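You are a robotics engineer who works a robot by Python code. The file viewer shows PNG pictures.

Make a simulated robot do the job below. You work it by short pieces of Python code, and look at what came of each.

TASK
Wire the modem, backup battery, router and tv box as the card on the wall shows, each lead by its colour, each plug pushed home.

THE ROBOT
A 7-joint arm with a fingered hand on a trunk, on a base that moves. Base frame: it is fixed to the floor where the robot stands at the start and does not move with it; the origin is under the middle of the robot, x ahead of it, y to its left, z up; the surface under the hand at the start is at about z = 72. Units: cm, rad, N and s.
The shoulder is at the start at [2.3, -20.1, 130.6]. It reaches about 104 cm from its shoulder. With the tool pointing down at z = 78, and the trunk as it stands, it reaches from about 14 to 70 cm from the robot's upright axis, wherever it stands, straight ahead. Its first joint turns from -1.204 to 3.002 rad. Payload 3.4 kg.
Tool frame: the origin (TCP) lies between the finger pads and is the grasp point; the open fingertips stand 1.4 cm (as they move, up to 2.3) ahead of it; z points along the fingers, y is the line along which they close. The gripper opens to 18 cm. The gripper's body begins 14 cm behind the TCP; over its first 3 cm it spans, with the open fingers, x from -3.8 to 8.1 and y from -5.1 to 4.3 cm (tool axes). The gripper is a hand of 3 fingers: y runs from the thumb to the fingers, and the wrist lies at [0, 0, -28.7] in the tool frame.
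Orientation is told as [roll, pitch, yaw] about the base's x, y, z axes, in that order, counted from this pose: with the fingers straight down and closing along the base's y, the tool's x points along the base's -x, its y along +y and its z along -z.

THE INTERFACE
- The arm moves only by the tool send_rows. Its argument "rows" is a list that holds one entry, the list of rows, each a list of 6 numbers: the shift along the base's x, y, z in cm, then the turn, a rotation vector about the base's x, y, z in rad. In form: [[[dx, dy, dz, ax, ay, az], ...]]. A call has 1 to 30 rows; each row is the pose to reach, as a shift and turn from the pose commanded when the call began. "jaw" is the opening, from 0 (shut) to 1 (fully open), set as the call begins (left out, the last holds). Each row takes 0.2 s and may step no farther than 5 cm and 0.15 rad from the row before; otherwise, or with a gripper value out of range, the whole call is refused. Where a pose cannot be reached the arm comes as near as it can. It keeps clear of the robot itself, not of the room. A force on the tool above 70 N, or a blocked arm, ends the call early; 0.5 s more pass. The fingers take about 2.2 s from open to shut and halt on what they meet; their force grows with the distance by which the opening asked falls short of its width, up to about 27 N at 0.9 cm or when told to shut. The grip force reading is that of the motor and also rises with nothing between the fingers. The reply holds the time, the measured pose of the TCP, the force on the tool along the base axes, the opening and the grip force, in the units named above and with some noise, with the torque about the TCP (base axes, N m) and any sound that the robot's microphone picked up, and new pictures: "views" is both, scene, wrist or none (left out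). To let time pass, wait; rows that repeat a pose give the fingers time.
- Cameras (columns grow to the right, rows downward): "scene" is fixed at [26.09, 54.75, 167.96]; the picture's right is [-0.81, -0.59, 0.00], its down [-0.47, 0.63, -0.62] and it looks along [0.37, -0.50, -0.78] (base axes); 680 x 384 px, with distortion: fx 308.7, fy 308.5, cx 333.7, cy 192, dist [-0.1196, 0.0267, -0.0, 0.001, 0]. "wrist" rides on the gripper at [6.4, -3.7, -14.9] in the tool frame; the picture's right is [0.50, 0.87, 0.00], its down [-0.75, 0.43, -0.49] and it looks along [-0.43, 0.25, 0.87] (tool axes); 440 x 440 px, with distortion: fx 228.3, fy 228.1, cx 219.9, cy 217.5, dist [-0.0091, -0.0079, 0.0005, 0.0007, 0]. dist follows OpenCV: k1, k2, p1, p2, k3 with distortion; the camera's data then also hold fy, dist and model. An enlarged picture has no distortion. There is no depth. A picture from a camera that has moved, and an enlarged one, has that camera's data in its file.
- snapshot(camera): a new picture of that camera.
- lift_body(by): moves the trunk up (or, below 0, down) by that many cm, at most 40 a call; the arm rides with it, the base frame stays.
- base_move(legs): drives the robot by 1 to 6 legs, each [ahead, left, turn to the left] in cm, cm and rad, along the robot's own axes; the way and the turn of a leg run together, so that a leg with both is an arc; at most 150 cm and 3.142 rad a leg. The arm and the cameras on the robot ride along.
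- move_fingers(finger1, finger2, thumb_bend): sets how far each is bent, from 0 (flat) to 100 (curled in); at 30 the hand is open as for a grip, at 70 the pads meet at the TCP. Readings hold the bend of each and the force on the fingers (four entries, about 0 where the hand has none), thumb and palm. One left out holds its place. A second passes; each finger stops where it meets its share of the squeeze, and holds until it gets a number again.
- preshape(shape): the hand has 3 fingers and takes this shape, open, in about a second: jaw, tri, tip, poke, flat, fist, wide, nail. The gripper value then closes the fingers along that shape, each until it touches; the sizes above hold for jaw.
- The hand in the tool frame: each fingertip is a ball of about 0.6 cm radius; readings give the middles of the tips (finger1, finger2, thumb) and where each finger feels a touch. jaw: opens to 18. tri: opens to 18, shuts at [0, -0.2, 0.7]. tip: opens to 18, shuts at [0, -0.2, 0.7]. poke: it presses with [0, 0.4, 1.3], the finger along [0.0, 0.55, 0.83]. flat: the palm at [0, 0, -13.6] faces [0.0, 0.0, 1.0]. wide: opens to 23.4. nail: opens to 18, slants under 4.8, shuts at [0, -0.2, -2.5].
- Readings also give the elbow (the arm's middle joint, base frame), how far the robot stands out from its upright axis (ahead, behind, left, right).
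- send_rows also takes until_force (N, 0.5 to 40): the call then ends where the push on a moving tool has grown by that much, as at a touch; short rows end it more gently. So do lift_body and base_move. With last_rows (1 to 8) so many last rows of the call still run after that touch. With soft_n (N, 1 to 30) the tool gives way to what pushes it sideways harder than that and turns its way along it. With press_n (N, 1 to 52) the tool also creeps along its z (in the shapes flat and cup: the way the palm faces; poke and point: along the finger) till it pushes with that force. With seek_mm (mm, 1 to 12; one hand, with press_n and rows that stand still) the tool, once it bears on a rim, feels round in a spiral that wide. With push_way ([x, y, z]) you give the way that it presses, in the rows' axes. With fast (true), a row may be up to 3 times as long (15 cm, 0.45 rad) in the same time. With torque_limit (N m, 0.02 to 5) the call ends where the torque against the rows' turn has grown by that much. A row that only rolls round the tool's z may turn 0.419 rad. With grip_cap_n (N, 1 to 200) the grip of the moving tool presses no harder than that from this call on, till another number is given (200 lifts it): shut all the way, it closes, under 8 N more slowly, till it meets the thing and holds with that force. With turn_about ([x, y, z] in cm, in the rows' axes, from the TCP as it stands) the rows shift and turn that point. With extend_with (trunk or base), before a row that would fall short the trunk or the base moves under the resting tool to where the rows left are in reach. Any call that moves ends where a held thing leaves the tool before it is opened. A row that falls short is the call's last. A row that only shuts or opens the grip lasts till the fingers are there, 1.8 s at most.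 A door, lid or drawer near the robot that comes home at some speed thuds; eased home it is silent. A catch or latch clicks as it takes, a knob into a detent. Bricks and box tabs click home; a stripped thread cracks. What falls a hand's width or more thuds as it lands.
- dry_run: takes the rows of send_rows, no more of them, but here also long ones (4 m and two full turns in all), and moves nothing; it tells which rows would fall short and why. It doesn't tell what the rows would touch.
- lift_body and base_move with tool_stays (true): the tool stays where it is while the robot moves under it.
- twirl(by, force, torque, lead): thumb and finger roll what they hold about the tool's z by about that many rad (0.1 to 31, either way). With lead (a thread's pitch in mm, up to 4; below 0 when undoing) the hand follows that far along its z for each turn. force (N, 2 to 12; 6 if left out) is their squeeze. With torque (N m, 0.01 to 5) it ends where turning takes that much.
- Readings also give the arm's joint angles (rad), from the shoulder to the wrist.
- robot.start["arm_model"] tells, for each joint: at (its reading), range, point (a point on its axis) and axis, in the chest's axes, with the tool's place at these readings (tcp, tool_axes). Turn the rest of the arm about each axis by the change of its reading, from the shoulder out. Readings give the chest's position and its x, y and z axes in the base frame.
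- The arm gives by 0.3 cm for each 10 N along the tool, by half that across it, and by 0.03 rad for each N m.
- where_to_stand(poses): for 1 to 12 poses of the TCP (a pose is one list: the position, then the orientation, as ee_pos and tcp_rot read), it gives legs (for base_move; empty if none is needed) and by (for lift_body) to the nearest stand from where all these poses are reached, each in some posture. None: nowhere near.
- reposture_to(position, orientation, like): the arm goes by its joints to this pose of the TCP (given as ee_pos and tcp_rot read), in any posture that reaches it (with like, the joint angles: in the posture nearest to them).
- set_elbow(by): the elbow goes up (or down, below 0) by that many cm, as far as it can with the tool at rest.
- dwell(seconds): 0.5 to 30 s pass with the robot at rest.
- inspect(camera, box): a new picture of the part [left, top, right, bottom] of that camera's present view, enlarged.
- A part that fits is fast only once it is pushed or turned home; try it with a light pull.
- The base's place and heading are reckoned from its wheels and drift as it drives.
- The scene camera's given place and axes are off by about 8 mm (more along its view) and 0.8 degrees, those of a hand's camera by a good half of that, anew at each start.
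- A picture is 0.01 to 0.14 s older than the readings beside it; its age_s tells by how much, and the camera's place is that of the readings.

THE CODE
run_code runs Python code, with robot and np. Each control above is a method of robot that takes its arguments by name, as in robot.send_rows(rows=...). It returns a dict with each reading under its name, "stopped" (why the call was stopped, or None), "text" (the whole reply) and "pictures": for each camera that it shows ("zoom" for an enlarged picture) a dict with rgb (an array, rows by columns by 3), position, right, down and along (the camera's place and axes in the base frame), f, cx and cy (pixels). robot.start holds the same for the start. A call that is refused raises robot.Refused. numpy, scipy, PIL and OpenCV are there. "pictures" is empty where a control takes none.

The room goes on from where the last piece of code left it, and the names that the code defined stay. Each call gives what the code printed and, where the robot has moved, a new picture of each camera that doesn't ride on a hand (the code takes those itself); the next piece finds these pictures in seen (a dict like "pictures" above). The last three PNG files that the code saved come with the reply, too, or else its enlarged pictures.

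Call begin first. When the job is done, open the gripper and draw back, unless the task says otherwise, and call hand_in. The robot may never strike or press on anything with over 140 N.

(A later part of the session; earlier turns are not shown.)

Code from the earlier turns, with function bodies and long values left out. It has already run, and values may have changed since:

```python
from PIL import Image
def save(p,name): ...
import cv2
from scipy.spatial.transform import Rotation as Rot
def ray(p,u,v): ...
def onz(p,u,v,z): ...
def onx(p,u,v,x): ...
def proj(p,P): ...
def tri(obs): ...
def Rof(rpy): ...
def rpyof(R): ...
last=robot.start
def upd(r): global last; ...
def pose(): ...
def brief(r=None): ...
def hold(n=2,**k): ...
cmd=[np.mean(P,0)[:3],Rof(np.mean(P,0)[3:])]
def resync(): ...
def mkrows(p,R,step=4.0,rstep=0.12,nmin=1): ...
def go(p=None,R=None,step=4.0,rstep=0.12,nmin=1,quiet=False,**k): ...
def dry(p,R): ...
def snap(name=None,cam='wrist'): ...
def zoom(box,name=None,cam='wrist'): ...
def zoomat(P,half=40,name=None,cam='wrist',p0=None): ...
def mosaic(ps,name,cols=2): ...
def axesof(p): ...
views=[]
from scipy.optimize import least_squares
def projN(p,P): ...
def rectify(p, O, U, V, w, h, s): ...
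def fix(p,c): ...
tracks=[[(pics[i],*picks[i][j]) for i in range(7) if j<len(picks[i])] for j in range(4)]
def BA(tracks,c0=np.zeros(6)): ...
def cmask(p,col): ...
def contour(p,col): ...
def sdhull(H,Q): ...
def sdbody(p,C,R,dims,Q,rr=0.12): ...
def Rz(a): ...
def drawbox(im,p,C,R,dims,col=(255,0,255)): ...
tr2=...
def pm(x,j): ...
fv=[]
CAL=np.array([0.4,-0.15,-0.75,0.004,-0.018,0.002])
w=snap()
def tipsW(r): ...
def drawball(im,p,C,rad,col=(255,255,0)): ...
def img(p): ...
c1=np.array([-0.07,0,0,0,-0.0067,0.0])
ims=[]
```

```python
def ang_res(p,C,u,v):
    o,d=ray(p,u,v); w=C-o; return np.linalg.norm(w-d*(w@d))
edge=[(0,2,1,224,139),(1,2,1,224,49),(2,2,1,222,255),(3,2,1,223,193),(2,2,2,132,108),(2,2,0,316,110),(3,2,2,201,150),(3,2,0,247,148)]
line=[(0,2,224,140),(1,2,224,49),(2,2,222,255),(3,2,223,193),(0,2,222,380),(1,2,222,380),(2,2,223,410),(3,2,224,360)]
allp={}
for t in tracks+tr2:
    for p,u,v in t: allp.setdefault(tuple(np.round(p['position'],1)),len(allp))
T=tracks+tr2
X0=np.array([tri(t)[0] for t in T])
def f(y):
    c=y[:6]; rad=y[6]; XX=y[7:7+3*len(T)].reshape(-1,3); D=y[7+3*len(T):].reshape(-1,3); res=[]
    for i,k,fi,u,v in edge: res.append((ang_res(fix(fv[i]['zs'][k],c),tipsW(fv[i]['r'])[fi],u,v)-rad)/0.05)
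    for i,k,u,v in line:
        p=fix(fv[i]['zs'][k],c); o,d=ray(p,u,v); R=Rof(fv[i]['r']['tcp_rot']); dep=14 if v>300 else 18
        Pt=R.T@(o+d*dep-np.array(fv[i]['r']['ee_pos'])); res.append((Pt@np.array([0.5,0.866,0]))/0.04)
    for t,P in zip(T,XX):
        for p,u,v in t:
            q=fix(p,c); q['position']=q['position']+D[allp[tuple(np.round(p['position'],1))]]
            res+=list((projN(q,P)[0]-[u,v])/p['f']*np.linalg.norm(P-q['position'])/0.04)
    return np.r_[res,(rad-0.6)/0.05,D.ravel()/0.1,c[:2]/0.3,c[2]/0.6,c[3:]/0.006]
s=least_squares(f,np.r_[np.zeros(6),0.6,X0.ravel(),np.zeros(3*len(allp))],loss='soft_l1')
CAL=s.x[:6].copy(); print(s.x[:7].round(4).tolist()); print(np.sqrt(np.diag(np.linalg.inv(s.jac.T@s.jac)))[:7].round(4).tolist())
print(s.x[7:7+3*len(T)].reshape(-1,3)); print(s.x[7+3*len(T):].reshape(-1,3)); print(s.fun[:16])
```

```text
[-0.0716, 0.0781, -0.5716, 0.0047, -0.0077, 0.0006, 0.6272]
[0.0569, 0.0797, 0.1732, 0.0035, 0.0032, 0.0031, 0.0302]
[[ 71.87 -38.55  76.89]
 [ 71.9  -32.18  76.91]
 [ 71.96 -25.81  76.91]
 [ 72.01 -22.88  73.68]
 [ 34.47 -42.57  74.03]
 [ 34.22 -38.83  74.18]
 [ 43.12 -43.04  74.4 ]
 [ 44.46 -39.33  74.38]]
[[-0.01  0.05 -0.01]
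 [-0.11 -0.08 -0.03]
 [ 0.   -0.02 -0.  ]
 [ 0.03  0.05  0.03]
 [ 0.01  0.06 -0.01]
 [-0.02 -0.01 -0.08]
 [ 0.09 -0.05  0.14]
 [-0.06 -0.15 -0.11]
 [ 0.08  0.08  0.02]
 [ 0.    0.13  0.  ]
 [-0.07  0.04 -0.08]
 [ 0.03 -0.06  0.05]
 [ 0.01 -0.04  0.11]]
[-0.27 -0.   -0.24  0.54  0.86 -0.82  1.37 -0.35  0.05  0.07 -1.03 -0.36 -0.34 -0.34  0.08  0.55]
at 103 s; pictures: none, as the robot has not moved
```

```python
_snap,_zoom=snap,zoom
def snap(name=None,cam='wrist'):
    p=_snap(name,cam); return fix(p,CAL) if cam=='wrist' else p
def zoom(box,name=None,cam='wrist'):
    p=_zoom(box,name,cam); return fix(p,CAL) if cam=='wrist' else p
def fingers(f1=None,f2=None,th=None,q=False):
    k={n:float(v) for n,v in (('finger1',f1),('finger2',f2),('thumb_bend',th)) if v is not None}
    r=upd(robot.move_fingers(**k))
    if not q: print('tips',r['fingertips'],'bend',r['bend'],'ff',r['finger forces'],'F',r['force'],r['stopped'])
    return r
def dwell(s=0.5): return upd(robot.dwell(seconds=s))
fingers(70,70,60)
for pitch in (0,-0.35):
    go([52,-29,76],Rof([0,pitch,0]))
    r=go([52,-29,72.5],step=0.15,until_force=2.5)
    r=dwell(0.5); print(r['ee_pos'],r.get('mean force'),r['fingertips'],tipsW(r),r['finger forces']); print([k for k in r.keys()]); print(r['text'][-600:] if pitch==0 else '')
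    resync()
    go([52,-29,77])
```

```text
tips [[0.54, 0.36, 0.79], [-0.56, 0.33, 0.78], [0.08, -1.2, 0.58]] bend [70.0, 70.0, 66.0] ff [0.0, 0.0, 0.1, 0.0, 0.0, 0.1] F [-0.2, -0.4, 0.2] None
t 105.6 pos [51.92, -29.04, 76.14] rot [-0.005, 0.001, 0.001] F [0.0, -0.2, 0.5] w 1.82 gf 0.1 stop None
STOP stopped in row 21: the force on the tool changed by as much as was asked; the commanded pose now lies on the row's line, as far along as the tool got
t 110.3 pos [51.97, -28.92, 73.44] rot [-0.005, -0.001, -0.001] F [-1.0, -0.5, 1.1] w 1.74 gf 0.1 stop stopped in row 21: the force on the tool changed by as much as was asked; the commanded pose now lies on the row's line, as far along as the tool got
[52.0, -28.95, 73.44] [-0.15, 0.34, 1.17] [[0.61, 0.33, 0.78], [-0.55, 0.36, 0.7], [0.02, -2.96, 0.69]] [[ 51.39 -28.62  72.66]
 [ 52.55 -28.6   72.74]
 [ 51.97 -31.91  72.77]] [0.0, 0.0, 0.0, 0.0, 0.0, 0.0]
['stopped', 'text', 'time_s', 'ee_pos', 'tcp_rot', 'force', 'mean force', 'wrist_torque', 'gripper_width', 'gripper_force', 'shape', 'bend', 'finger forces', 'fingertips', 'joint angles', 'elbow', 'trunk travel left (down, up)', 'robot x, y, heading', 'stands out', 'chest position', 'chest axes', 'pictures']
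: [-0.15, 0.34, 1.17]
wrist_torque: [-0.03, -0.01, -0.03]
gripper_width: 1.74
gripper_force: 0.1
shape: fingers
bend: [70.0, 70.0, 60.0]
finger forces: [0.0, 0.0, 0.0, 0.0, 0.0, 0.0]
fingertips: [[0.61, 0.33, 0.78], [-0.55, 0.36, 0.7], [0.02, -2.96, 0.69]]
joint angles: [1.107, 0.909, -1.698, 1.749, 1.154, -1.15, -0.618]
elbow: [25.32, -48.6, 118.27]
trunk travel left (down, up): [-41.2, 13.0]
robot x, y, heading: [0.09, -0.31, 0.003]
stands out: [57.8, 25.6, 23.8, 56.7]
chest position: [0.72, -0.51, 130.62]
chest axes: [[0.9999, 0.0001, -0.0141], [0.0, 1.0, 0.0047], [0.0141, -0.0047, 0.9999]]
t 111.6 pos [52.11, -29.05, 76.91] rot [-0.005, -0.001, -0.004] F [-0.6, 1.0, -0.3] w 1.78 gf 0.0 stop None
t 112.8 pos [51.95, -28.83, 76.06] rot [0.004, -0.344, 0.004] F [-0.2, -0.3, -0.4] w 1.81 gf 0.1 stop None
STOP stopped in row 20: the force on the tool changed by as much as was asked; the commanded pose now lies on the row's line, as far along as the tool got
t 117.3 pos [52.1, -28.83, 73.63] rot [0.005, -0.345, 0.007] F [-0.5, 0.8, 1.8] w 1.72 gf 1.3 stop stopped in row 20: the force on the tool changed by as much as was asked; the commanded pose now lies on the row's line, as far along as the tool got
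[52.1, -28.87, 73.68] [0.37, -0.05, 2.72] [[0.54, 0.27, 0.79], [-0.55, 0.36, 0.7], [0.02, -2.96, 0.69]] [[ 51.86 -28.6   72.75]
 [ 52.85 -28.5   73.21]
 [ 52.34 -31.83  73.01]] [2.5, 0.0, 0.1, 0.0, 0.0, 0.0]
['stopped', 'text', 'time_s', 'ee_pos', 'tcp_rot', 'force', 'mean force', 'wrist_torque', 'gripper_width', 'gripper_force', 'shape', 'bend', 'finger forces', 'fingertips', 'touch', 'joint angles', 'elbow', 'trunk travel left (down, up)', 'robot x, y, heading', 'stands out', 'chest position', 'chest axes', 'pictures']

t 118.6 pos [51.99, -29.0, 76.76] rot [0.005, -0.345, 0.007] F [1.2, -0.7, 0.3] w 1.81 gf 0.2 stop None
at 119 s; pictures: scene
```

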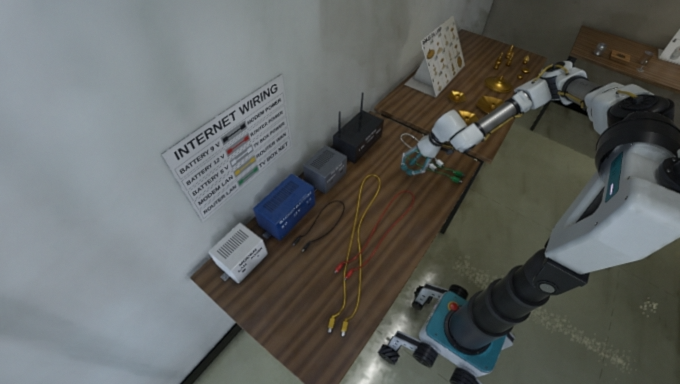

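```python
TZ=72.1
go([50,-20,88],Rof([0,0,0]),jaw=1.0)
print(dry([50,15,86],Rof([0,0,0.3])))
go([50,14,85],Rof([0,0,0.3])); dwell()
V1=snap('a.png'); zs=[zoomat([48,17,72.6],45,p0=V1),zoomat([65,19,72.6],40,p0=V1),zoomat([40,34,72.6],40,p0=V1),zoomat([47,10,72.6],45,p0=V1)]
mosaic(zs,'b.png',2)
Image.fromarray(rectify(V1,[52,15,72.3],[0,-1,0],[-1,0,0],70,50,14)).save('c.png')
```

```text
t 120.4 pos [49.86, -20.02, 87.94] rot [-0.005, -0.004, -0.004] F [-0.3, -0.1, 0.1] w 17.77 gf 0.1 stop None
every row is in reach
fingertips at the last pose, as now bent (base frame): [[40.6, 17.1, 85.1], [56.4, 21.9, 85.2], [52.7, 5.7, 85.2]]
t 122.9 pos [49.86, 13.9, 84.96] rot [0.001, -0.003, 0.301] F [0.4, -0.7, -0.3] w 17.91 gf 0.0 stop None
at 123 s; pictures: scene, a.png, b.png, c.png
```

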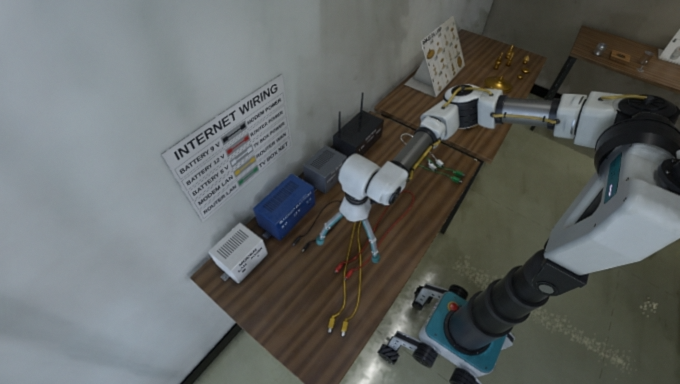

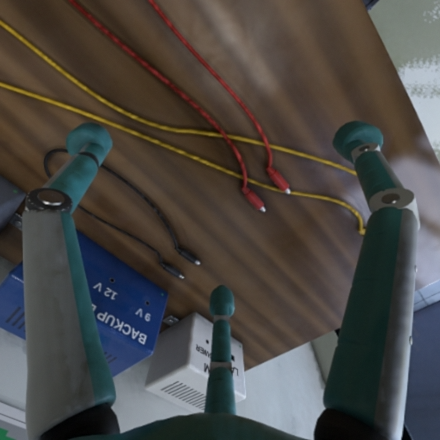

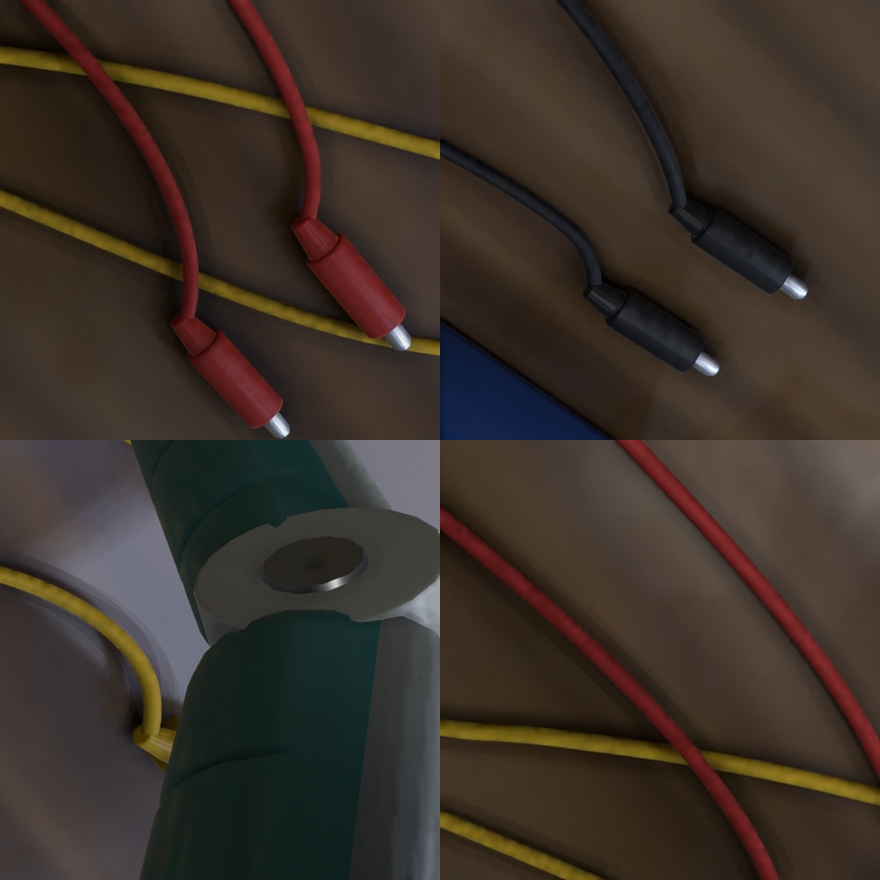

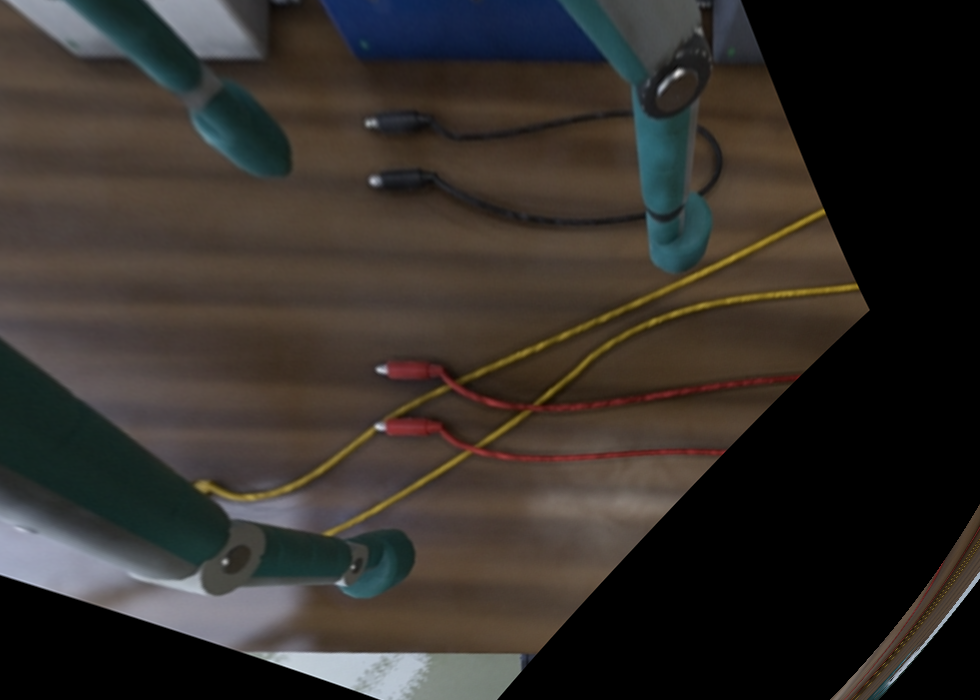

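```python
def toolray(p,r,u,v):
    o,d=ray(p,u,v); R=Rof(r['tcp_rot']); return R.T@(o-np.array(r['ee_pos'])),R.T@d
n=np.array([0.5,-0.866,0]); e=np.array([0.866,0.5,0])
for name,i,k,u,v,hw in [('dist',4,2,349,138,0.62),('knuck',4,1,190,269,0.9),('dist',3,1,63,177,0.62),('knuck',3,1,230,251,0.9),('dist',2,1,143,146,0.62),('knuck',2,1,321,230,0.9),('dist',0,1,218,157,0.62),('knuck',0,1,291,311,0.9)]:
    o,d=toolray(fix(fv[i]['zs'][k],CAL),fv[i]['r'],u,v); P=o+d*(hw-o@n)/(d@n); print(name,'tip r',round(np.array(fv[i]['r']['fingertips'][0])@e,2),'r',round(P@e,2),'z',round(P[2],2))
n=np.array([1.,0,0]); e=np.array([0,-1.,0])
for name,i,k,u,v,hw in [('thumb knuck',2,0,95,222,1.0),('thumb knuck',3,0,192,243,1.0)]:
    o,d=toolray(fix(fv[i]['zs'][k],CAL),fv[i]['r'],u,v); P=o+d*(hw-o@n)/(d@n); print(name,'r',round(P@e,2),'z',round(P[2],2))
print('router top',onx(fix(views[3]['z'],CAL),374,381,72.0),onx(fix(views[3]['z'],CAL),420,220,72.0))
print('battery corners',onx(V1,152,355,72.5),onx(V1,167,291,72.5),'9V',onx(V1,146,300,72.5),'12V',onx(V1,111,282,72.5))
go([48,0,98],Rof([0,-0.3,0]))
r=upd(robot.base_move(legs=[[0,20,0]])); brief(); print(r['robot x, y, heading'])
r=upd(robot.lift_body(by=-10)); brief(); resync(); print(r['joint angles'],r['elbow'])
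for p,e in [([70,39,77],[0,-0.35,0]),([70,-39,77],[0,-0.35,0]),([64,21,73.5],[0,-0.35,1.57]),([34,-42,73.5],[0,-0.35,-3.1]),([34,-42,73.5],[0,-0.35,3.1])]:
    print(dry(p,Rof(e))[:300])
```

```text
dist tip r 0.46 r 3.22 z -2.42
knuck tip r 0.46 r 4.83 z -7.12
dist tip r 1.37 r 3.91 z -1.99
knuck tip r 1.37 r 5.37 z -7.12
dist tip r 3.25 r 5.48 z -2.41
knuck tip r 3.25 r 6.35 z -7.52
dist tip r 9.71 r 8.92 z -3.06
knuck tip r 9.71 r 7.18 z -8.07
thumb knuck r 6.63 z -7.73
thumb knuck r 5.64 z -7.3
router top [ 72.   -21.66  82.07] [ 72.   -21.83  72.7 ]
battery corners [72.5  24.39 83.2 ] [72.5  24.07 72.4 ] 9V [72.5  20.94 76.31] 12V [72.5  14.96 76.94]
t 125.0 pos [47.92, -0.27, 97.8] rot [0.0, -0.309, 0.0] F [-0.2, -0.4, -0.4] w 17.91 gf 0.1 stop None
t 127.6 pos [47.84, 19.85, 97.8] rot [0.004, -0.305, -0.002] F [0.6, -0.3, 1.0] w 17.91 gf 0.2 stop None
[0.02, 20.31, 0.0]
t 129.4 pos [47.71, 20.12, 87.91] rot [0.003, -0.307, -0.003] F [0.4, -0.3, -0.4] w 17.91 gf 0.1 stop None
[1.218, 0.492, -1.408, 2.328, 0.96, -1.841, 0.127] [36.24, -15.26, 107.05]
every row is in reach
fingertips at the last pose, as now bent (base frame): [[62.4, 43.7, 73.4], [78.1, 43.8, 79.1], [70.3, 29.2, 76.3]]
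every row is in reach
fingertips at the last pose, as now bent (base frame): [[62.4, -34.3, 73.4], [78.1, -34.2, 79.1], [70.3, -48.8, 76.3]]
every row is in reach
fingertips at the last pose, as now bent (base frame): [[59.3, 13.3, 69.9], [59.2, 29.0, 75.6], [73.8, 21.2, 72.8]]
every row is in reach
fingertips at the last pose, as now bent (base frame): [[41.9, -46.5, 69.9], [26.2, -47.2, 75.6], [33.4, -32.4, 72.8]]
would fall short: row 7, 8, 9, 10, 11 (row 7: joint 7 at its end (1 is at the shoulder); short by 0.9 cm and 0.035 rad; another posture of the arm reaches the last pose; with extend_with the robot looks for a place from which the rows are in reach)
fingertips at the last pose, as now bent (base fram
at 129 s; pictures: scene
```

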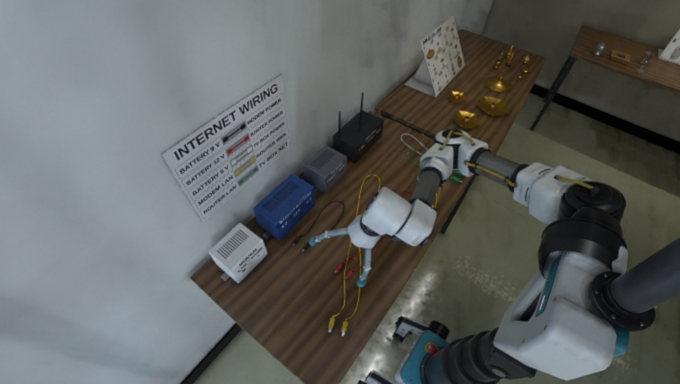

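```python
go([50,15,92],Rof([0,0,0]))
ims=[]
for b in [(62,20,62),(62,10,62),(62,0,62),(75,0,75),(85,0,85)]:
    fingers(*b,q=True); r=dwell(1.5)
    print(b,r['fingertips'],r['bend'],r['finger forces'],r['gripper_force'],r['gripper_width'])
    ims.append(snap())
fingers(60,10,60)
ims.append(zoomat(cmd[0]+[0,0,6],40,cam='scene'))
mosaic(ims,'b.png',3)
for v in views[:2]+views[3:5]: pass
print('antenna tips',tri([(fix(views[0]['w'],CAL),101,309),(fix(views[1]['w'],CAL),152,309),(fix(views[3]['w'],CAL),141,268),(fix(views[5]['w'],CAL),80,300)][:3]),tri([(fix(views[0]['w'],CAL),197,343),(fix(views[1]['w'],CAL),242,339),(fix(views[2]['w'],CAL),126,326),(fix(views[4]['w'],CAL),315,326)]))
```

```text
t 131.2 pos [50.06, 14.97, 92.0] rot [-0.001, -0.002, 0.0] F [-0.8, -0.5, -0.2] w 17.91 gf 0.1 stop None
(62, 20, 62) [[2.2, 1.26, 0.68], [-9.6, 5.56, 0.14], [-0.01, -2.53, 0.66]] [62.0, 20.0, 62.0] [0.1, 0.0, 0.0, 0.0, 0.1, 0.0] 0.1 2.83
(62, 10, 62) [[2.2, 1.26, 0.68], [-10.79, 6.17, -0.61], [-0.01, -2.53, 0.66]] [62.0, 10.0, 62.0] [0.0, 0.0, 0.0, 0.0, 0.1, 0.0] 0.0 2.83
(62, 0, 62) [[2.2, 1.26, 0.68], [-11.98, 6.92, -1.5], [-0.01, -2.53, 0.66]] [62.0, 0.0, 62.0] [0.1, 0.0, 0.1, 0.1, 0.0, 0.0] 0.1 2.83
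(75, 0, 75) [[-0.09, 0.53, 0.21], [-11.98, 6.92, -1.5], [0.03, -0.29, 0.59]] [72.0, 0.0, 72.0] [0.2, 0.0, 0.0, 0.1, 0.1, 0.0] 0.0 0.0
(85, 0, 85) [[-2.81, -0.7, -2.55], [-11.98, 6.92, -1.5], [0.06, 1.81, -0.63]] [84.0, 0.0, 82.0] [0.0, 0.0, 0.1, 0.0, 0.1, 0.0] 0.1 2.74
tips [[2.37, 1.32, 0.56], [-10.79, 6.17, -0.58], [-0.01, -2.88, 0.77]] bend [61.0, 10.0, 60.0] ff [0.1, 0.1, 0.1, 0.0, 0.0, 0.1] F [0.4, 0.5, -0.2] None
antenna tips (array([ 82.51, -40.11,  92.83]), array([0.09, 0.07, 0.09])) (array([ 82.27, -24.44,  92.9 ]), array([0.09, 0.21, 0.17, 0.35]))
at 146 s; pictures: scene
```

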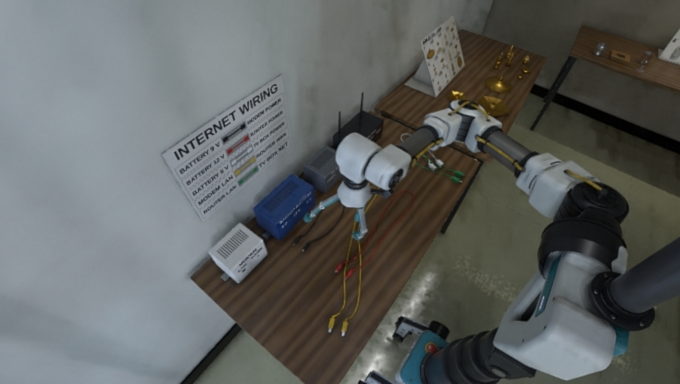

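```python
FT=np.array([-0.866025,0.5,0]); LT=np.array([0.5,0.866025,0]); ZT=np.array([0,0,1.])
TH=np.radians(35)
def Gof(th=None):
    th=TH if th is None else th
    return np.array([np.cos(th)*FT+np.sin(th)*ZT,LT,np.sin(th)*FT-np.cos(th)*ZT]).T
def Rtool(head,th=None,roll=0): return Rz(head)@Rot.from_euler('x',roll).as_matrix()@Gof(th).T
def pinch_t(w): return -0.5*(w+1.25)/1.732*FT+0.7*ZT
def tcp_for(P,R,pt): return np.asarray(P,float)-R@pt
def topview(p,C,head,z,w=6,h=7,s=70,grid=True):
    a=np.array([np.cos(head),np.sin(head),0]); l=np.array([-np.sin(head),np.cos(head),0])
    im=rectify(p,[C[0],C[1],z],-l,-a,w,h,s)
    if grid:
        H,W=im.shape[:2]
        for k in range(-10,11):
            for m in range(-10,11): cv2.drawMarker(im,(int(W/2+k*s),int(H/2+m*s)),(255,255,0) if (k or m) else (0,255,255),cv2.MARKER_CROSS,5 if (k or m) else 13,1)
    return im
K2=onz(zs[1],745-440,250,TZ+0.6); K1=onz(zs[1],655-440,330,TZ+0.6); print(K1,K2,onz(zs[1],805-440,293,TZ+0.6),onz(zs[1],675-440,213,TZ+0.6))
fingers(64,0,64)
R=Rtool(np.pi/2); p=tcp_for(K2+[0,0,5],R,pinch_t(1.2)); print(dry(p,R))
go(p+[-3,0,5],R); go(p,R); dwell(); print(last['joint angles'],last['fingertips'])
w=snap('a.png'); z=zoomat(K2,45,p0=w)
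mosaic([z,topview(z,K2,np.pi/2,TZ+0.6)],'b.png')
```

```text
[67.98 21.38 72.7 ] [63.87 21.15 72.7 ] [63.76 23.39 72.7 ] [64.34 18.95 72.7 ]
tips [[1.78, 1.01, 0.75], [-11.94, 7.01, -1.59], [-0.04, -2.03, 0.69]] bend [64.0, 0.0, 63.0] ff [0.0, 0.1, 0.0, 0.0, 0.0, 0.1] F [0.3, 0.1, 1.5] None
every row is in reach
fingertips at the last pose, as now bent (base frame): [[62.2, 20.8, 77.4], [63.9, 31.7, 87.7], [65.7, 20.9, 77.4]]
t 149.0 pos [60.78, 21.41, 83.5] rot [0.337, -0.522, 0.956] F [-0.3, 0.9, -0.3] w 2.02 gf 0.0 stop None
t 150.0 pos [63.9, 21.24, 78.77] rot [0.334, -0.521, 0.956] F [-0.2, 0.3, 0.3] w 2.02 gf 0.1 stop None
[1.145, 0.559, -1.257, 1.546, 1.55, -1.124, -1.785] [[1.78, 1.01, 0.75], [-11.94, 6.93, -1.67], [-0.04, -2.03, 0.69]]
at 151 s; pictures: scene, a.png, b.png
```

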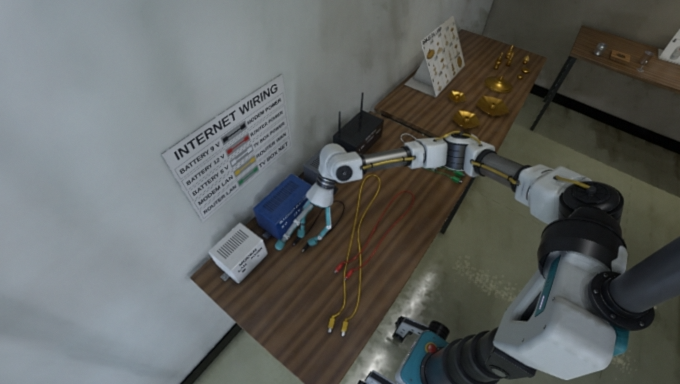

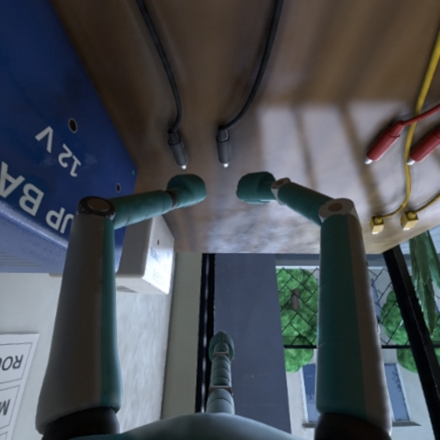

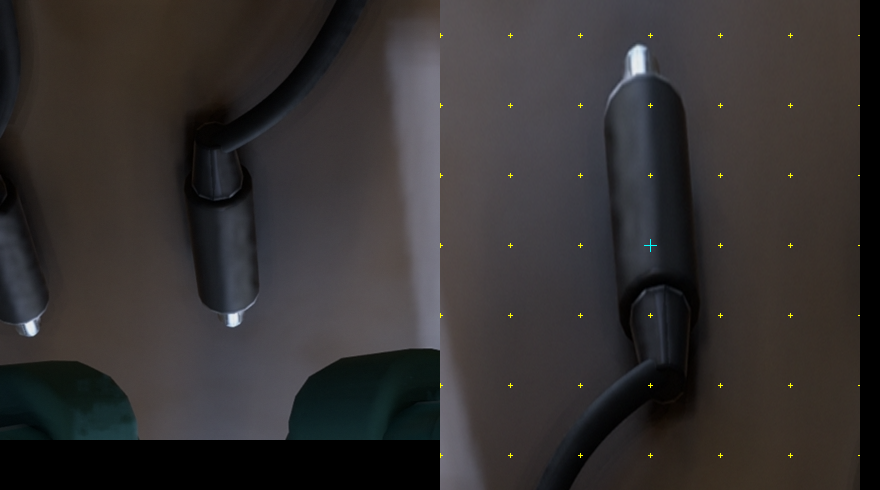

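```python
def hv(h): return np.array([np.cos(h),np.sin(h),0]),np.array([-np.sin(h),np.cos(h),0])
def flip(p): return np.ascontiguousarray(np.asarray(p['rgb'] if isinstance(p,dict) else p)[::-1,::-1])
def status(r=None):
    r=r or last
    print('pos',r['ee_pos'],'F',r.get('mean force',r['force']),'tips',r['fingertips'],'bend',r['bend'],'ff',r['finger forces'],'touch',r.get('touch'),'snd',[ (k,r[k]) for k in r if 'sound' in k or 'heard' in k])
def settle(p,R=None,n=3,tol=0.06):
    # correct the landing error by the measured pose
    p=np.asarray(p,float)
    for i in range(n):
        e=p-np.array(last['ee_pos'])
        if np.linalg.norm(e)<tol: break
        go(cmd[0]+np.clip(e,-0.4,0.4)*0.8,R,nmin=2,quiet=True)
a,l=hv(np.pi/2); C=K2+0.35*a-0.02*l; head=np.pi/2+0.085
R=Rtool(head); a,l=hv(head)
p=tcp_for(C-0.2*a+[0,0,1.5],R,pinch_t(1.2)); go(p,R); settle(p); brief()
r=go(cmd[0]-[0,0,2.2],step=0.12,until_force=1.5); resync(); dwell(); status(); print(tipsW(last))
z=zoom([165,130,275,240]); mosaic([flip(z),topview(z,C,head,TZ+0.6)],'a.png')
zoomat(C,25,'b.png',cam='scene')
```

```text
t 151.3 pos [63.86, 21.39, 75.27] rot [0.333, -0.522, 1.047] F [-0.2, 0.5, -0.2] w 2.02 gf 0.1 stop None
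t 152.7 pos [63.9, 21.5, 75.17] rot [0.333, -0.522, 1.047] F [0.5, 0.6, 0.7] w 2.02 gf 0.1 stop None
STOP stopped in row 13: the force on the tool changed by as much as was asked; the commanded pose now lies on the row's line, as far along as the tool got
t 155.8 pos [63.93, 21.48, 74.16] rot [0.333, -0.523, 1.049] F [-0.1, 0.7, 2.2] w 1.85 gf 1.3 stop stopped in row 13: the force on the tool changed by as much as was asked; the commanded pose now lies on the row's line, as far along as the tool got
pos [63.89, 21.52, 73.93] F [-0.1, 0.77, 2.53] tips [[1.68, 0.94, 0.7], [-11.94, 6.93, -1.67], [0.03, -2.12, 0.68]] bend [64.0, 0.0, 63.0] ff [0.2, 0.0, 0.0, 0.0, 1.4, 0.0] touch [None, None, [0.45, -2.25, 1.39]] snd []
[[62.28 20.97 72.78]
 [62.88 31.82 83.22]
 [65.75 21.19 72.76]]
at 156 s; pictures: scene, a.png, b.png
```

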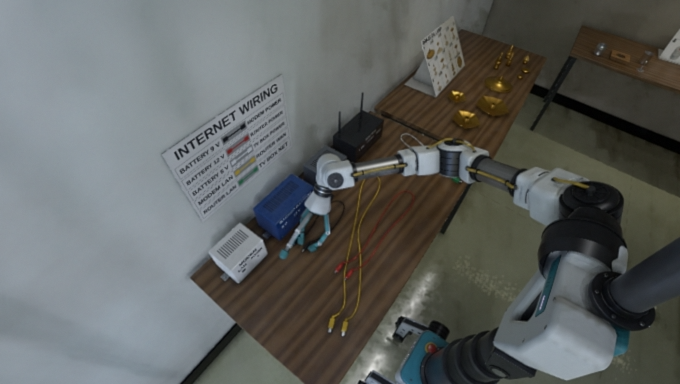

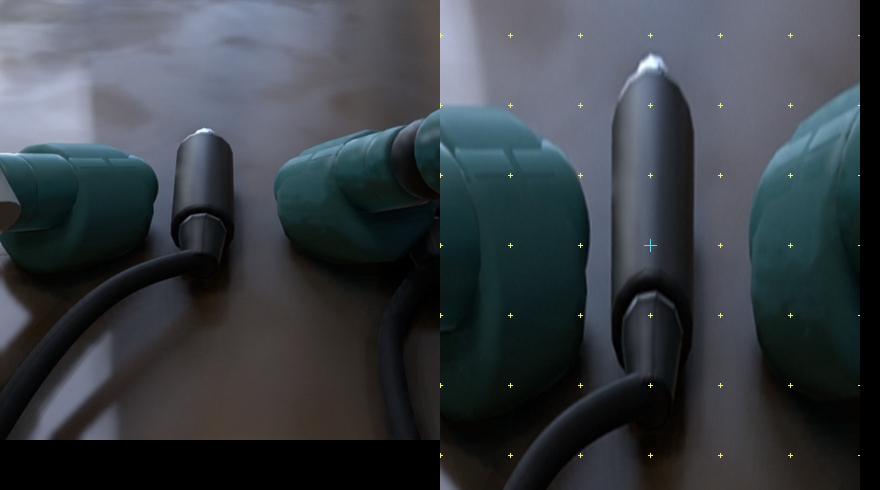

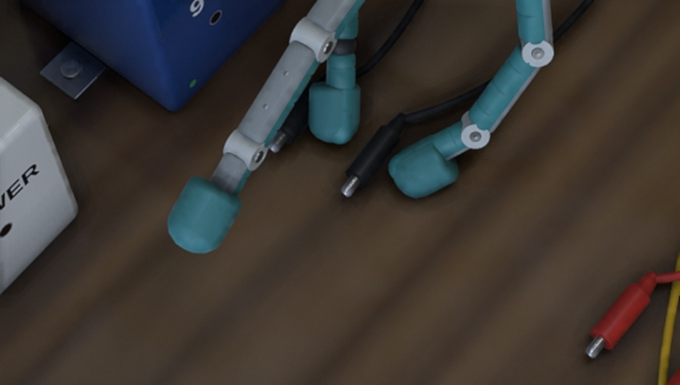

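```python
resync()
go(cmd[0]+[0.15,0,0.1],nmin=2); dwell(); status()
fingers(68,None,68,q=True); dwell(); status(); z1=zoom([165,130,275,240])
fingers(72,None,72,q=True); dwell(); status(); z2=zoom([165,130,275,240])
mosaic([flip(z1),flip(z2)],'a.png')
zoomat(C,20,'b.png',cam='scene')
```

```text
t 157.4 pos [64.12, 21.39, 73.89] rot [0.333, -0.52, 1.046] F [0.2, 0.2, 0.2] w 2.11 gf 0.1 stop None
pos [64.12, 21.4, 73.92] F [-0.11, 0.18, 0.24] tips [[1.68, 0.94, 0.7], [-11.94, 6.93, -1.67], [0.0, -2.04, 0.67]] bend [64.0, 0.0, 63.0] ff [0.0, 0.0, 0.1, 0.1, 0.0, 0.0] touch None snd []
pos [64.12, 21.39, 73.91] F [-0.05, -0.33, -0.23] tips [[0.89, 0.6, 0.69], [-11.94, 6.93, -1.67], [-0.05, -1.06, 0.58]] bend [68.0, 0.0, 67.0] ff [2.0, 0.1, 0.0, 0.0, 1.9, 0.1] touch [[0.75, 0.13, 0.9], None, [0.32, -0.76, 0.9]] snd []
pos [64.12, 21.46, 74.09] F [0.53, -0.41, 1.17] tips [[-0.23, 0.44, 0.36], [-11.94, 6.93, -1.67], [-0.03, -0.41, 0.77]] bend [72.0, 0.0, 70.0] ff [0.0, 0.0, 0.0, 0.1, 0.0, 0.0] touch None snd []
at 161 s; pictures: scene, a.png, b.png
```

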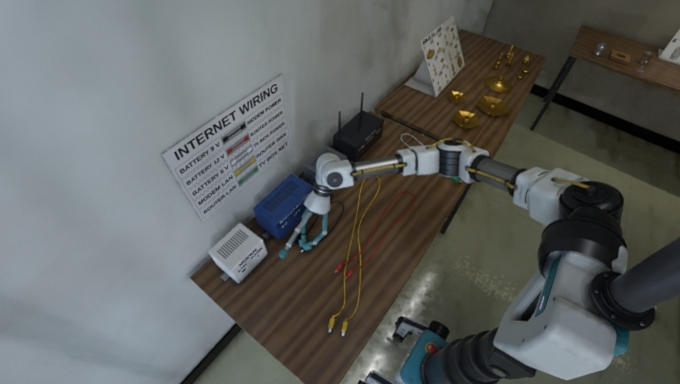

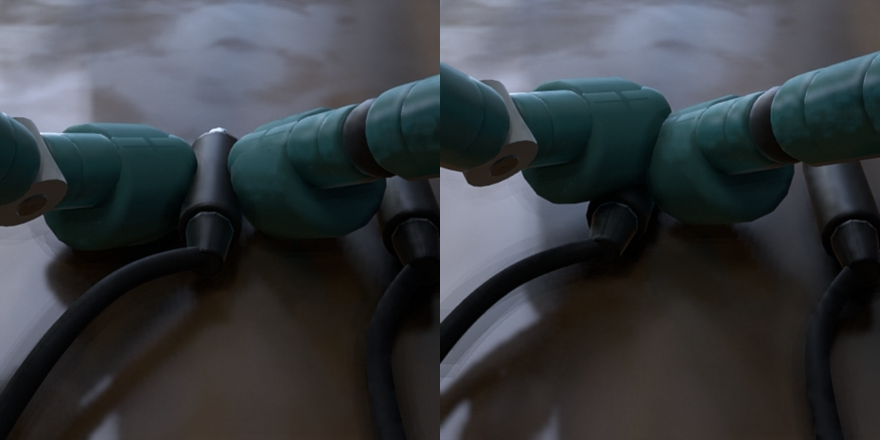

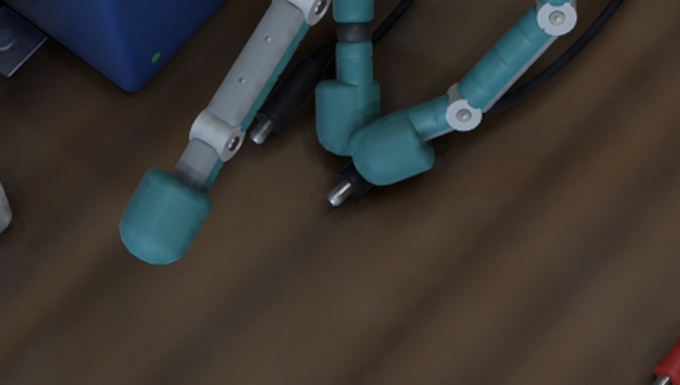

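```python
fingers(64.5,None,64.5,q=True)
go(cmd[0]+[0,0,1.5],nmin=3)
TH=np.radians(27); R=Rtool(head)
p=tcp_for(C-0.2*a+[0,0,1.5],R,pinch_t(1.0)); go(p,R); settle(p); dwell()
z=zoom([165,110,275,220]); mosaic([flip(z),topview(z,C,head,TZ+0.5)],'a.png'); print(tipsW(last),C)
```

```text
t 163.9 pos [64.1, 21.33, 75.48] rot [0.332, -0.521, 1.048] F [0.4, 0.5, 0.4] w 1.94 gf 0.0 stop None
t 164.8 pos [63.86, 21.46, 75.1] rot [0.253, -0.404, 1.077] F [0.2, -0.4, -0.4] w 1.96 gf 0.2 stop None
[[62.13 20.89 74.14]
 [62.82 33.07 82.96]
 [65.53 21.06 74.19]] [63.89 21.5  72.7 ]
at 167 s; pictures: scene, a.png
```

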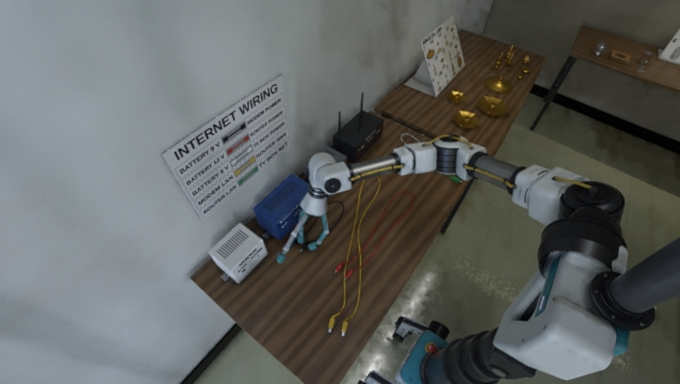

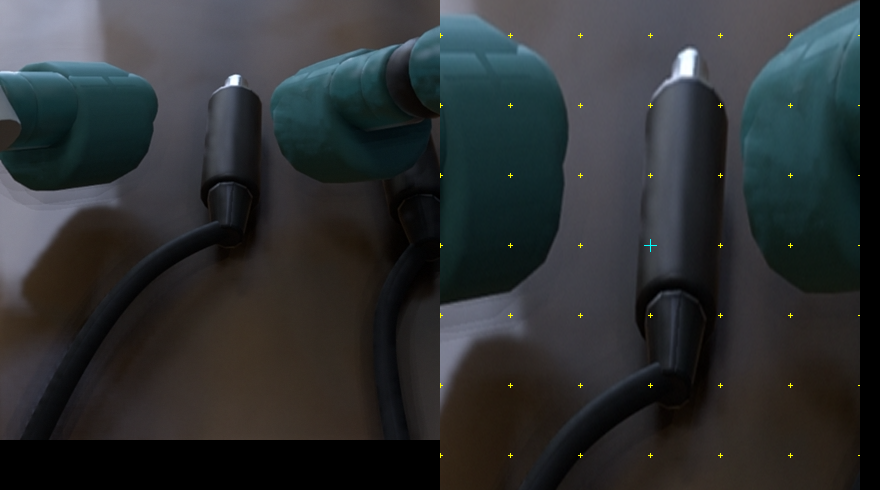

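```python
C=C+0.3*a-0.45*l; head-=0.04; a,l=hv(head); R=Rtool(head)
p=tcp_for(C-0.2*a+[0,0,1.0],R,pinch_t(1.0)); go(p,R); settle(p)
fingers(66,None,66.5,q=True)
def down(F,d=1.5):
    go(cmd[0]-[0,0,d],step=0.1,until_force=F,quiet=True); dwell(); resync()
down(2.0); status(); print(tipsW(last)[[0,2]])
ims=[flip(zoom([165,130,275,240]))]
for b in (67.5,68.5):
    fingers(b,None,b+0.4,q=True); dwell(); status(); print(tipsW(last)[[0,2]])
    if last['mean force'][2]<1.5: down(2.0,0.4); status()
    ims.append(flip(zoom([165,130,275,240])))
mosaic(ims,'a.png',3)
```

```text
t 168.0 pos [64.33, 21.85, 74.66] rot [0.253, -0.404, 1.04] F [0.5, 0.2, 0.7] w 1.96 gf 0.0 stop None
STOP stopped in row 11: the force on the tool changed by as much as was asked; the commanded pose now lies on the row's line, as far along as the tool got
pos [64.27, 21.95, 73.94] F [-0.16, 0.18, 2.36] tips [[1.29, 0.77, 0.75], [-11.94, 6.93, -1.67], [0.06, -1.69, 0.68]] bend [66.0, 0.0, 65.0] ff [0.0, 0.1, 0.0, 0.0, 2.3, 0.0] touch [None, None, [0.41, -1.8, 1.49]] snd []
[[62.97 21.58 72.94]
 [65.72 21.52 72.92]]
pos [64.34, 21.82, 73.84] F [0.57, -0.62, 2.03] tips [[1.12, 0.74, 0.68], [-11.94, 6.93, -1.67], [0.04, -1.37, 0.85]] bend [67.0, 0.0, 68.0] ff [0.2, 0.0, 0.0, 0.1, 2.1, 0.0] touch [None, None, [0.41, -1.31, 1.53]] snd []
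[[63.15 21.54 72.96]
 [65.51 21.62 72.75]]
pos [64.2, 21.84, 73.8] F [0.02, 0.06, 0.68] tips [[0.97, 0.29, 0.57], [-11.94, 6.93, -1.67], [0.01, -1.42, 0.7]] bend [69.0, 0.0, 67.0] ff [4.5, 0.0, 0.1, 0.0, 4.2, 0.0] touch [[0.78, -0.11, 0.72], None, [0.36, -1.14, 0.77]] snd []
[[63.48 21.45 72.98]
 [65.43 21.57 72.84]]
STOP stopped in row 4: the force on the tool changed by as much as was asked; the commanded pose now lies on the row's line, as far along as the tool got
pos [64.21, 21.82, 73.78] F [-0.11, -0.26, 1.05] tips [[0.97, 0.29, 0.57], [-11.94, 6.93, -1.67], [0.01, -1.42, 0.7]] bend [69.0, 0.0, 67.0] ff [4.9, 0.1, 0.1, 0.1, 4.8, 0.0] touch [[0.79, -0.13, 0.69], None, [0.35, -1.05, 0.92]] snd []
at 180 s; pictures: scene, a.png
```

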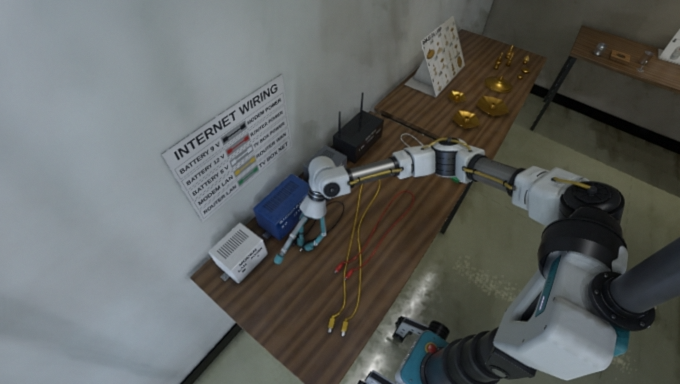

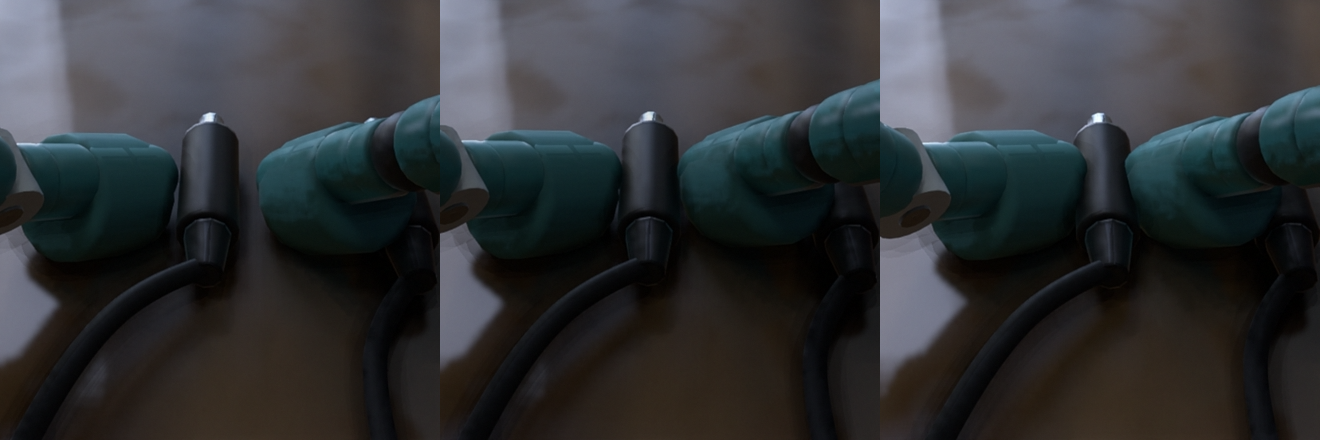

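```python
go(cmd[0]+[0,0,3],step=0.5); dwell(); status()
z1=zoom([165,130,275,240]); s1=zoomat(cmd[0],14,cam='scene')
fingers(69.2,None,69.6,q=True); dwell(); status()
z2=zoom([165,130,275,240]); s2=zoomat(cmd[0],14,cam='scene')
mosaic([flip(z1),flip(z2)],'a.png'); mosaic([s1,s2],'b.png')
```

```text
t 181.1 pos [64.29, 21.9, 76.71] rot [0.253, -0.403, 1.038] F [0.3, 0.3, 1.2] w 0.43 gf 4.4 stop None
pos [64.29, 21.91, 76.74] F [-0.23, 0.0, -0.15] tips [[0.97, 0.29, 0.57], [-11.94, 6.93, -1.67], [0.01, -1.42, 0.7]] bend [69.0, 0.0, 67.0] ff [4.4, 0.0, 0.0, 0.0, 4.1, 0.0] touch [[0.9, -0.11, 0.7], None, [0.27, -1.09, 0.74]] snd []
pos [64.28, 21.93, 76.73] F [0.13, -0.03, -0.31] tips [[0.73, 0.44, 0.72], [-11.94, 6.93, -1.67], [-0.02, -0.85, 0.71]] bend [69.0, 0.0, 69.0] ff [0.0, 0.0, 0.0, 0.0, 0.1, 0.1] touch None snd []
at 183 s; pictures: scene, a.png, b.png
```

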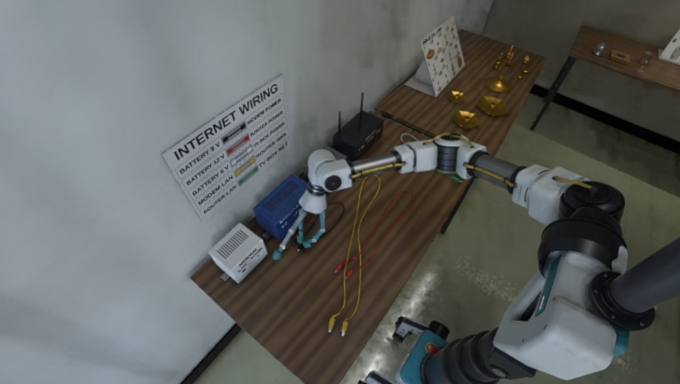

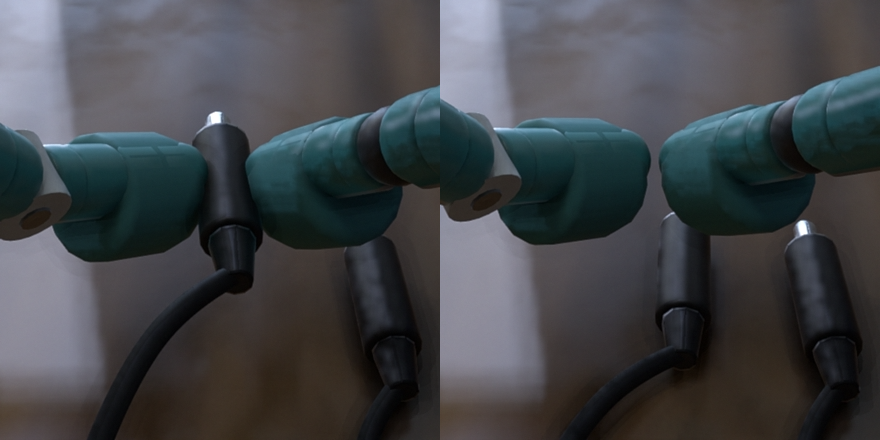

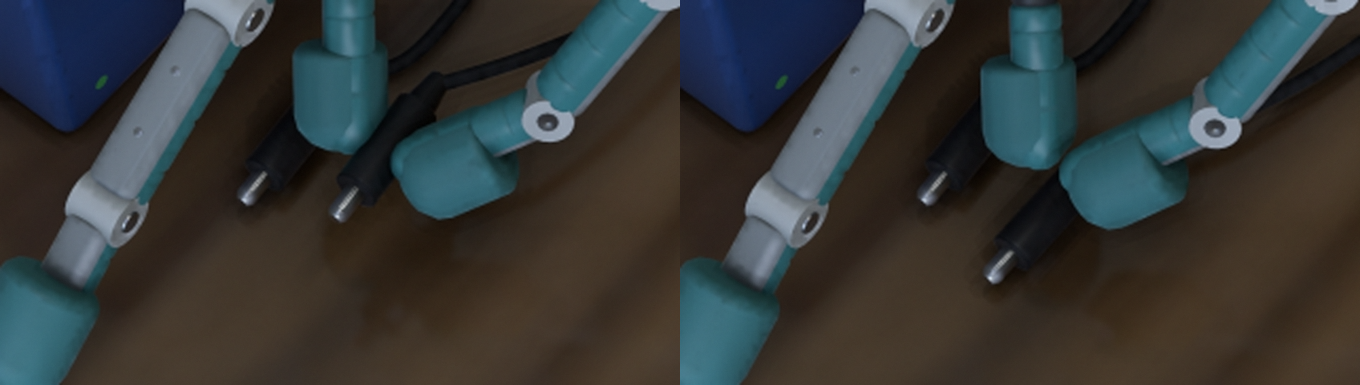

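```python
def hover(C,head,h=2.0,w=1.0,back=0.2,show=None,zc=0.55):
    a,l=hv(head); R=Rtool(head)
    p=tcp_for(np.array([C[0],C[1],TZ+0.6])-back*a+[0,0,h],R,pinch_t(w)); go(p,R,quiet=True); dwell()
    z=zoomat([C[0],C[1],TZ+zc],50)
    if show: mosaic([flip(z),topview(z,C,head,TZ+zc)],show)
    return z
TZ=72.05
fingers(64.5,None,65,q=True)
z=hover(C,head,show='a.png')
```

```text
at 186 s; pictures: scene, a.png
```

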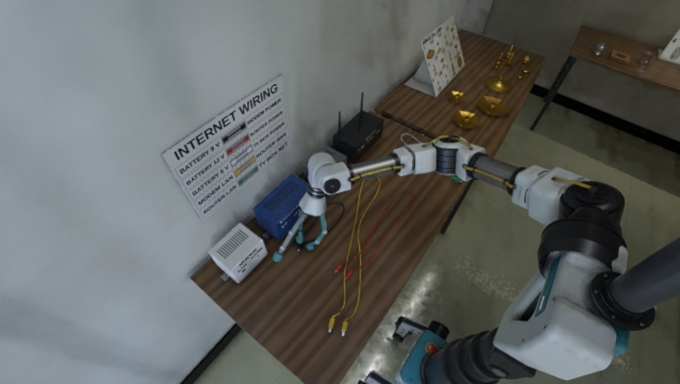

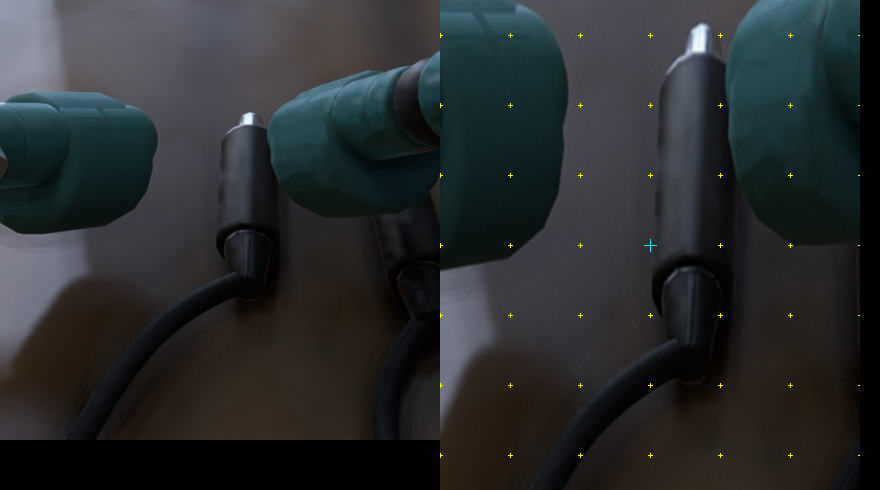

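```python
def shift(C,head,right,fwd,dh=0):
    a,l=hv(head); return np.asarray(C,float)+fwd*a-right*l,head+dh
def grab(C,head,w=1.0,back=0.3,b0=66.3,b1=69,F=2.5,lift=3,off=0.4,show='a.png'):
    a,l=hv(head); R=Rtool(head)
    p=tcp_for(np.array([C[0],C[1],TZ+0.6])-back*a+[0,0,1.3],R,pinch_t(w)); go(p,R,quiet=True); settle(p)
    fingers(b0,None,b0+off,q=True)
    down(F,1.8); status(); print(tipsW(last)[[0,2]])
    ims=[flip(zoom([165,130,275,240]))]
    fingers(b1,None,b1+off,q=True); dwell(); status(); print(tipsW(last)[[0,2]])
    ims.append(flip(zoom([165,130,275,240])))
    if lift:
        resync(); go(cmd[0]+[0,0,lift],step=0.5,quiet=True); dwell(); status()
        ims.append(flip(zoom([165,130,275,240])))
    mosaic(ims,show,3)
C,head=shift(C,head,0.65,0.65,-0.02)
grab(C,head,lift=1.5)
zoomat(cmd[0],14,'b.png',cam='scene')
```

```text
STOP stopped in row 15: the force on the tool changed by as much as was asked; the commanded pose now lies on the row's line, as far along as the tool got
pos [64.98, 22.49, 73.86] F [-0.68, -0.47, 1.81] tips [[1.36, 0.81, 0.66], [-11.94, 6.93, -1.67], [-0.01, -1.65, 0.68]] bend [66.0, 0.0, 65.0] ff [0.1, 0.0, 0.0, 0.1, 1.5, 0.1] touch [None, None, [0.23, -1.87, 1.33]] snd []
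[[63.61 22.07 72.92]
 [66.42 22.1  72.88]]
pos [64.88, 22.46, 73.92] F [-2.03, -0.34, 5.11] tips [[0.81, 0.35, 0.57], [-11.94, 6.93, -1.67], [-0.03, -1.26, 1.03]] bend [69.0, 0.0, 69.0] ff [7.2, 0.0, 0.0, 0.1, 11.9, 0.0] touch [[0.67, -0.08, 0.89], None, [0.34, -1.22, 1.31]] snd []
[[64.18 22.24 73.17]
 [65.99 22.41 72.73]]
STOP stopped in row 3: the held thing left the tool; the commanded pose is now the measured one
pos [65.1, 22.66, 75.18] F [-0.38, 0.25, 0.11] tips [[0.66, 0.36, 0.66], [-11.94, 6.93, -1.67], [-0.1, -0.92, 0.94]] bend [69.0, 0.0, 70.0] ff [0.1, 0.0, 0.0, 0.0, 0.0, 0.0] touch None snd []
at 197 s; pictures: scene, a.png, b.png
```

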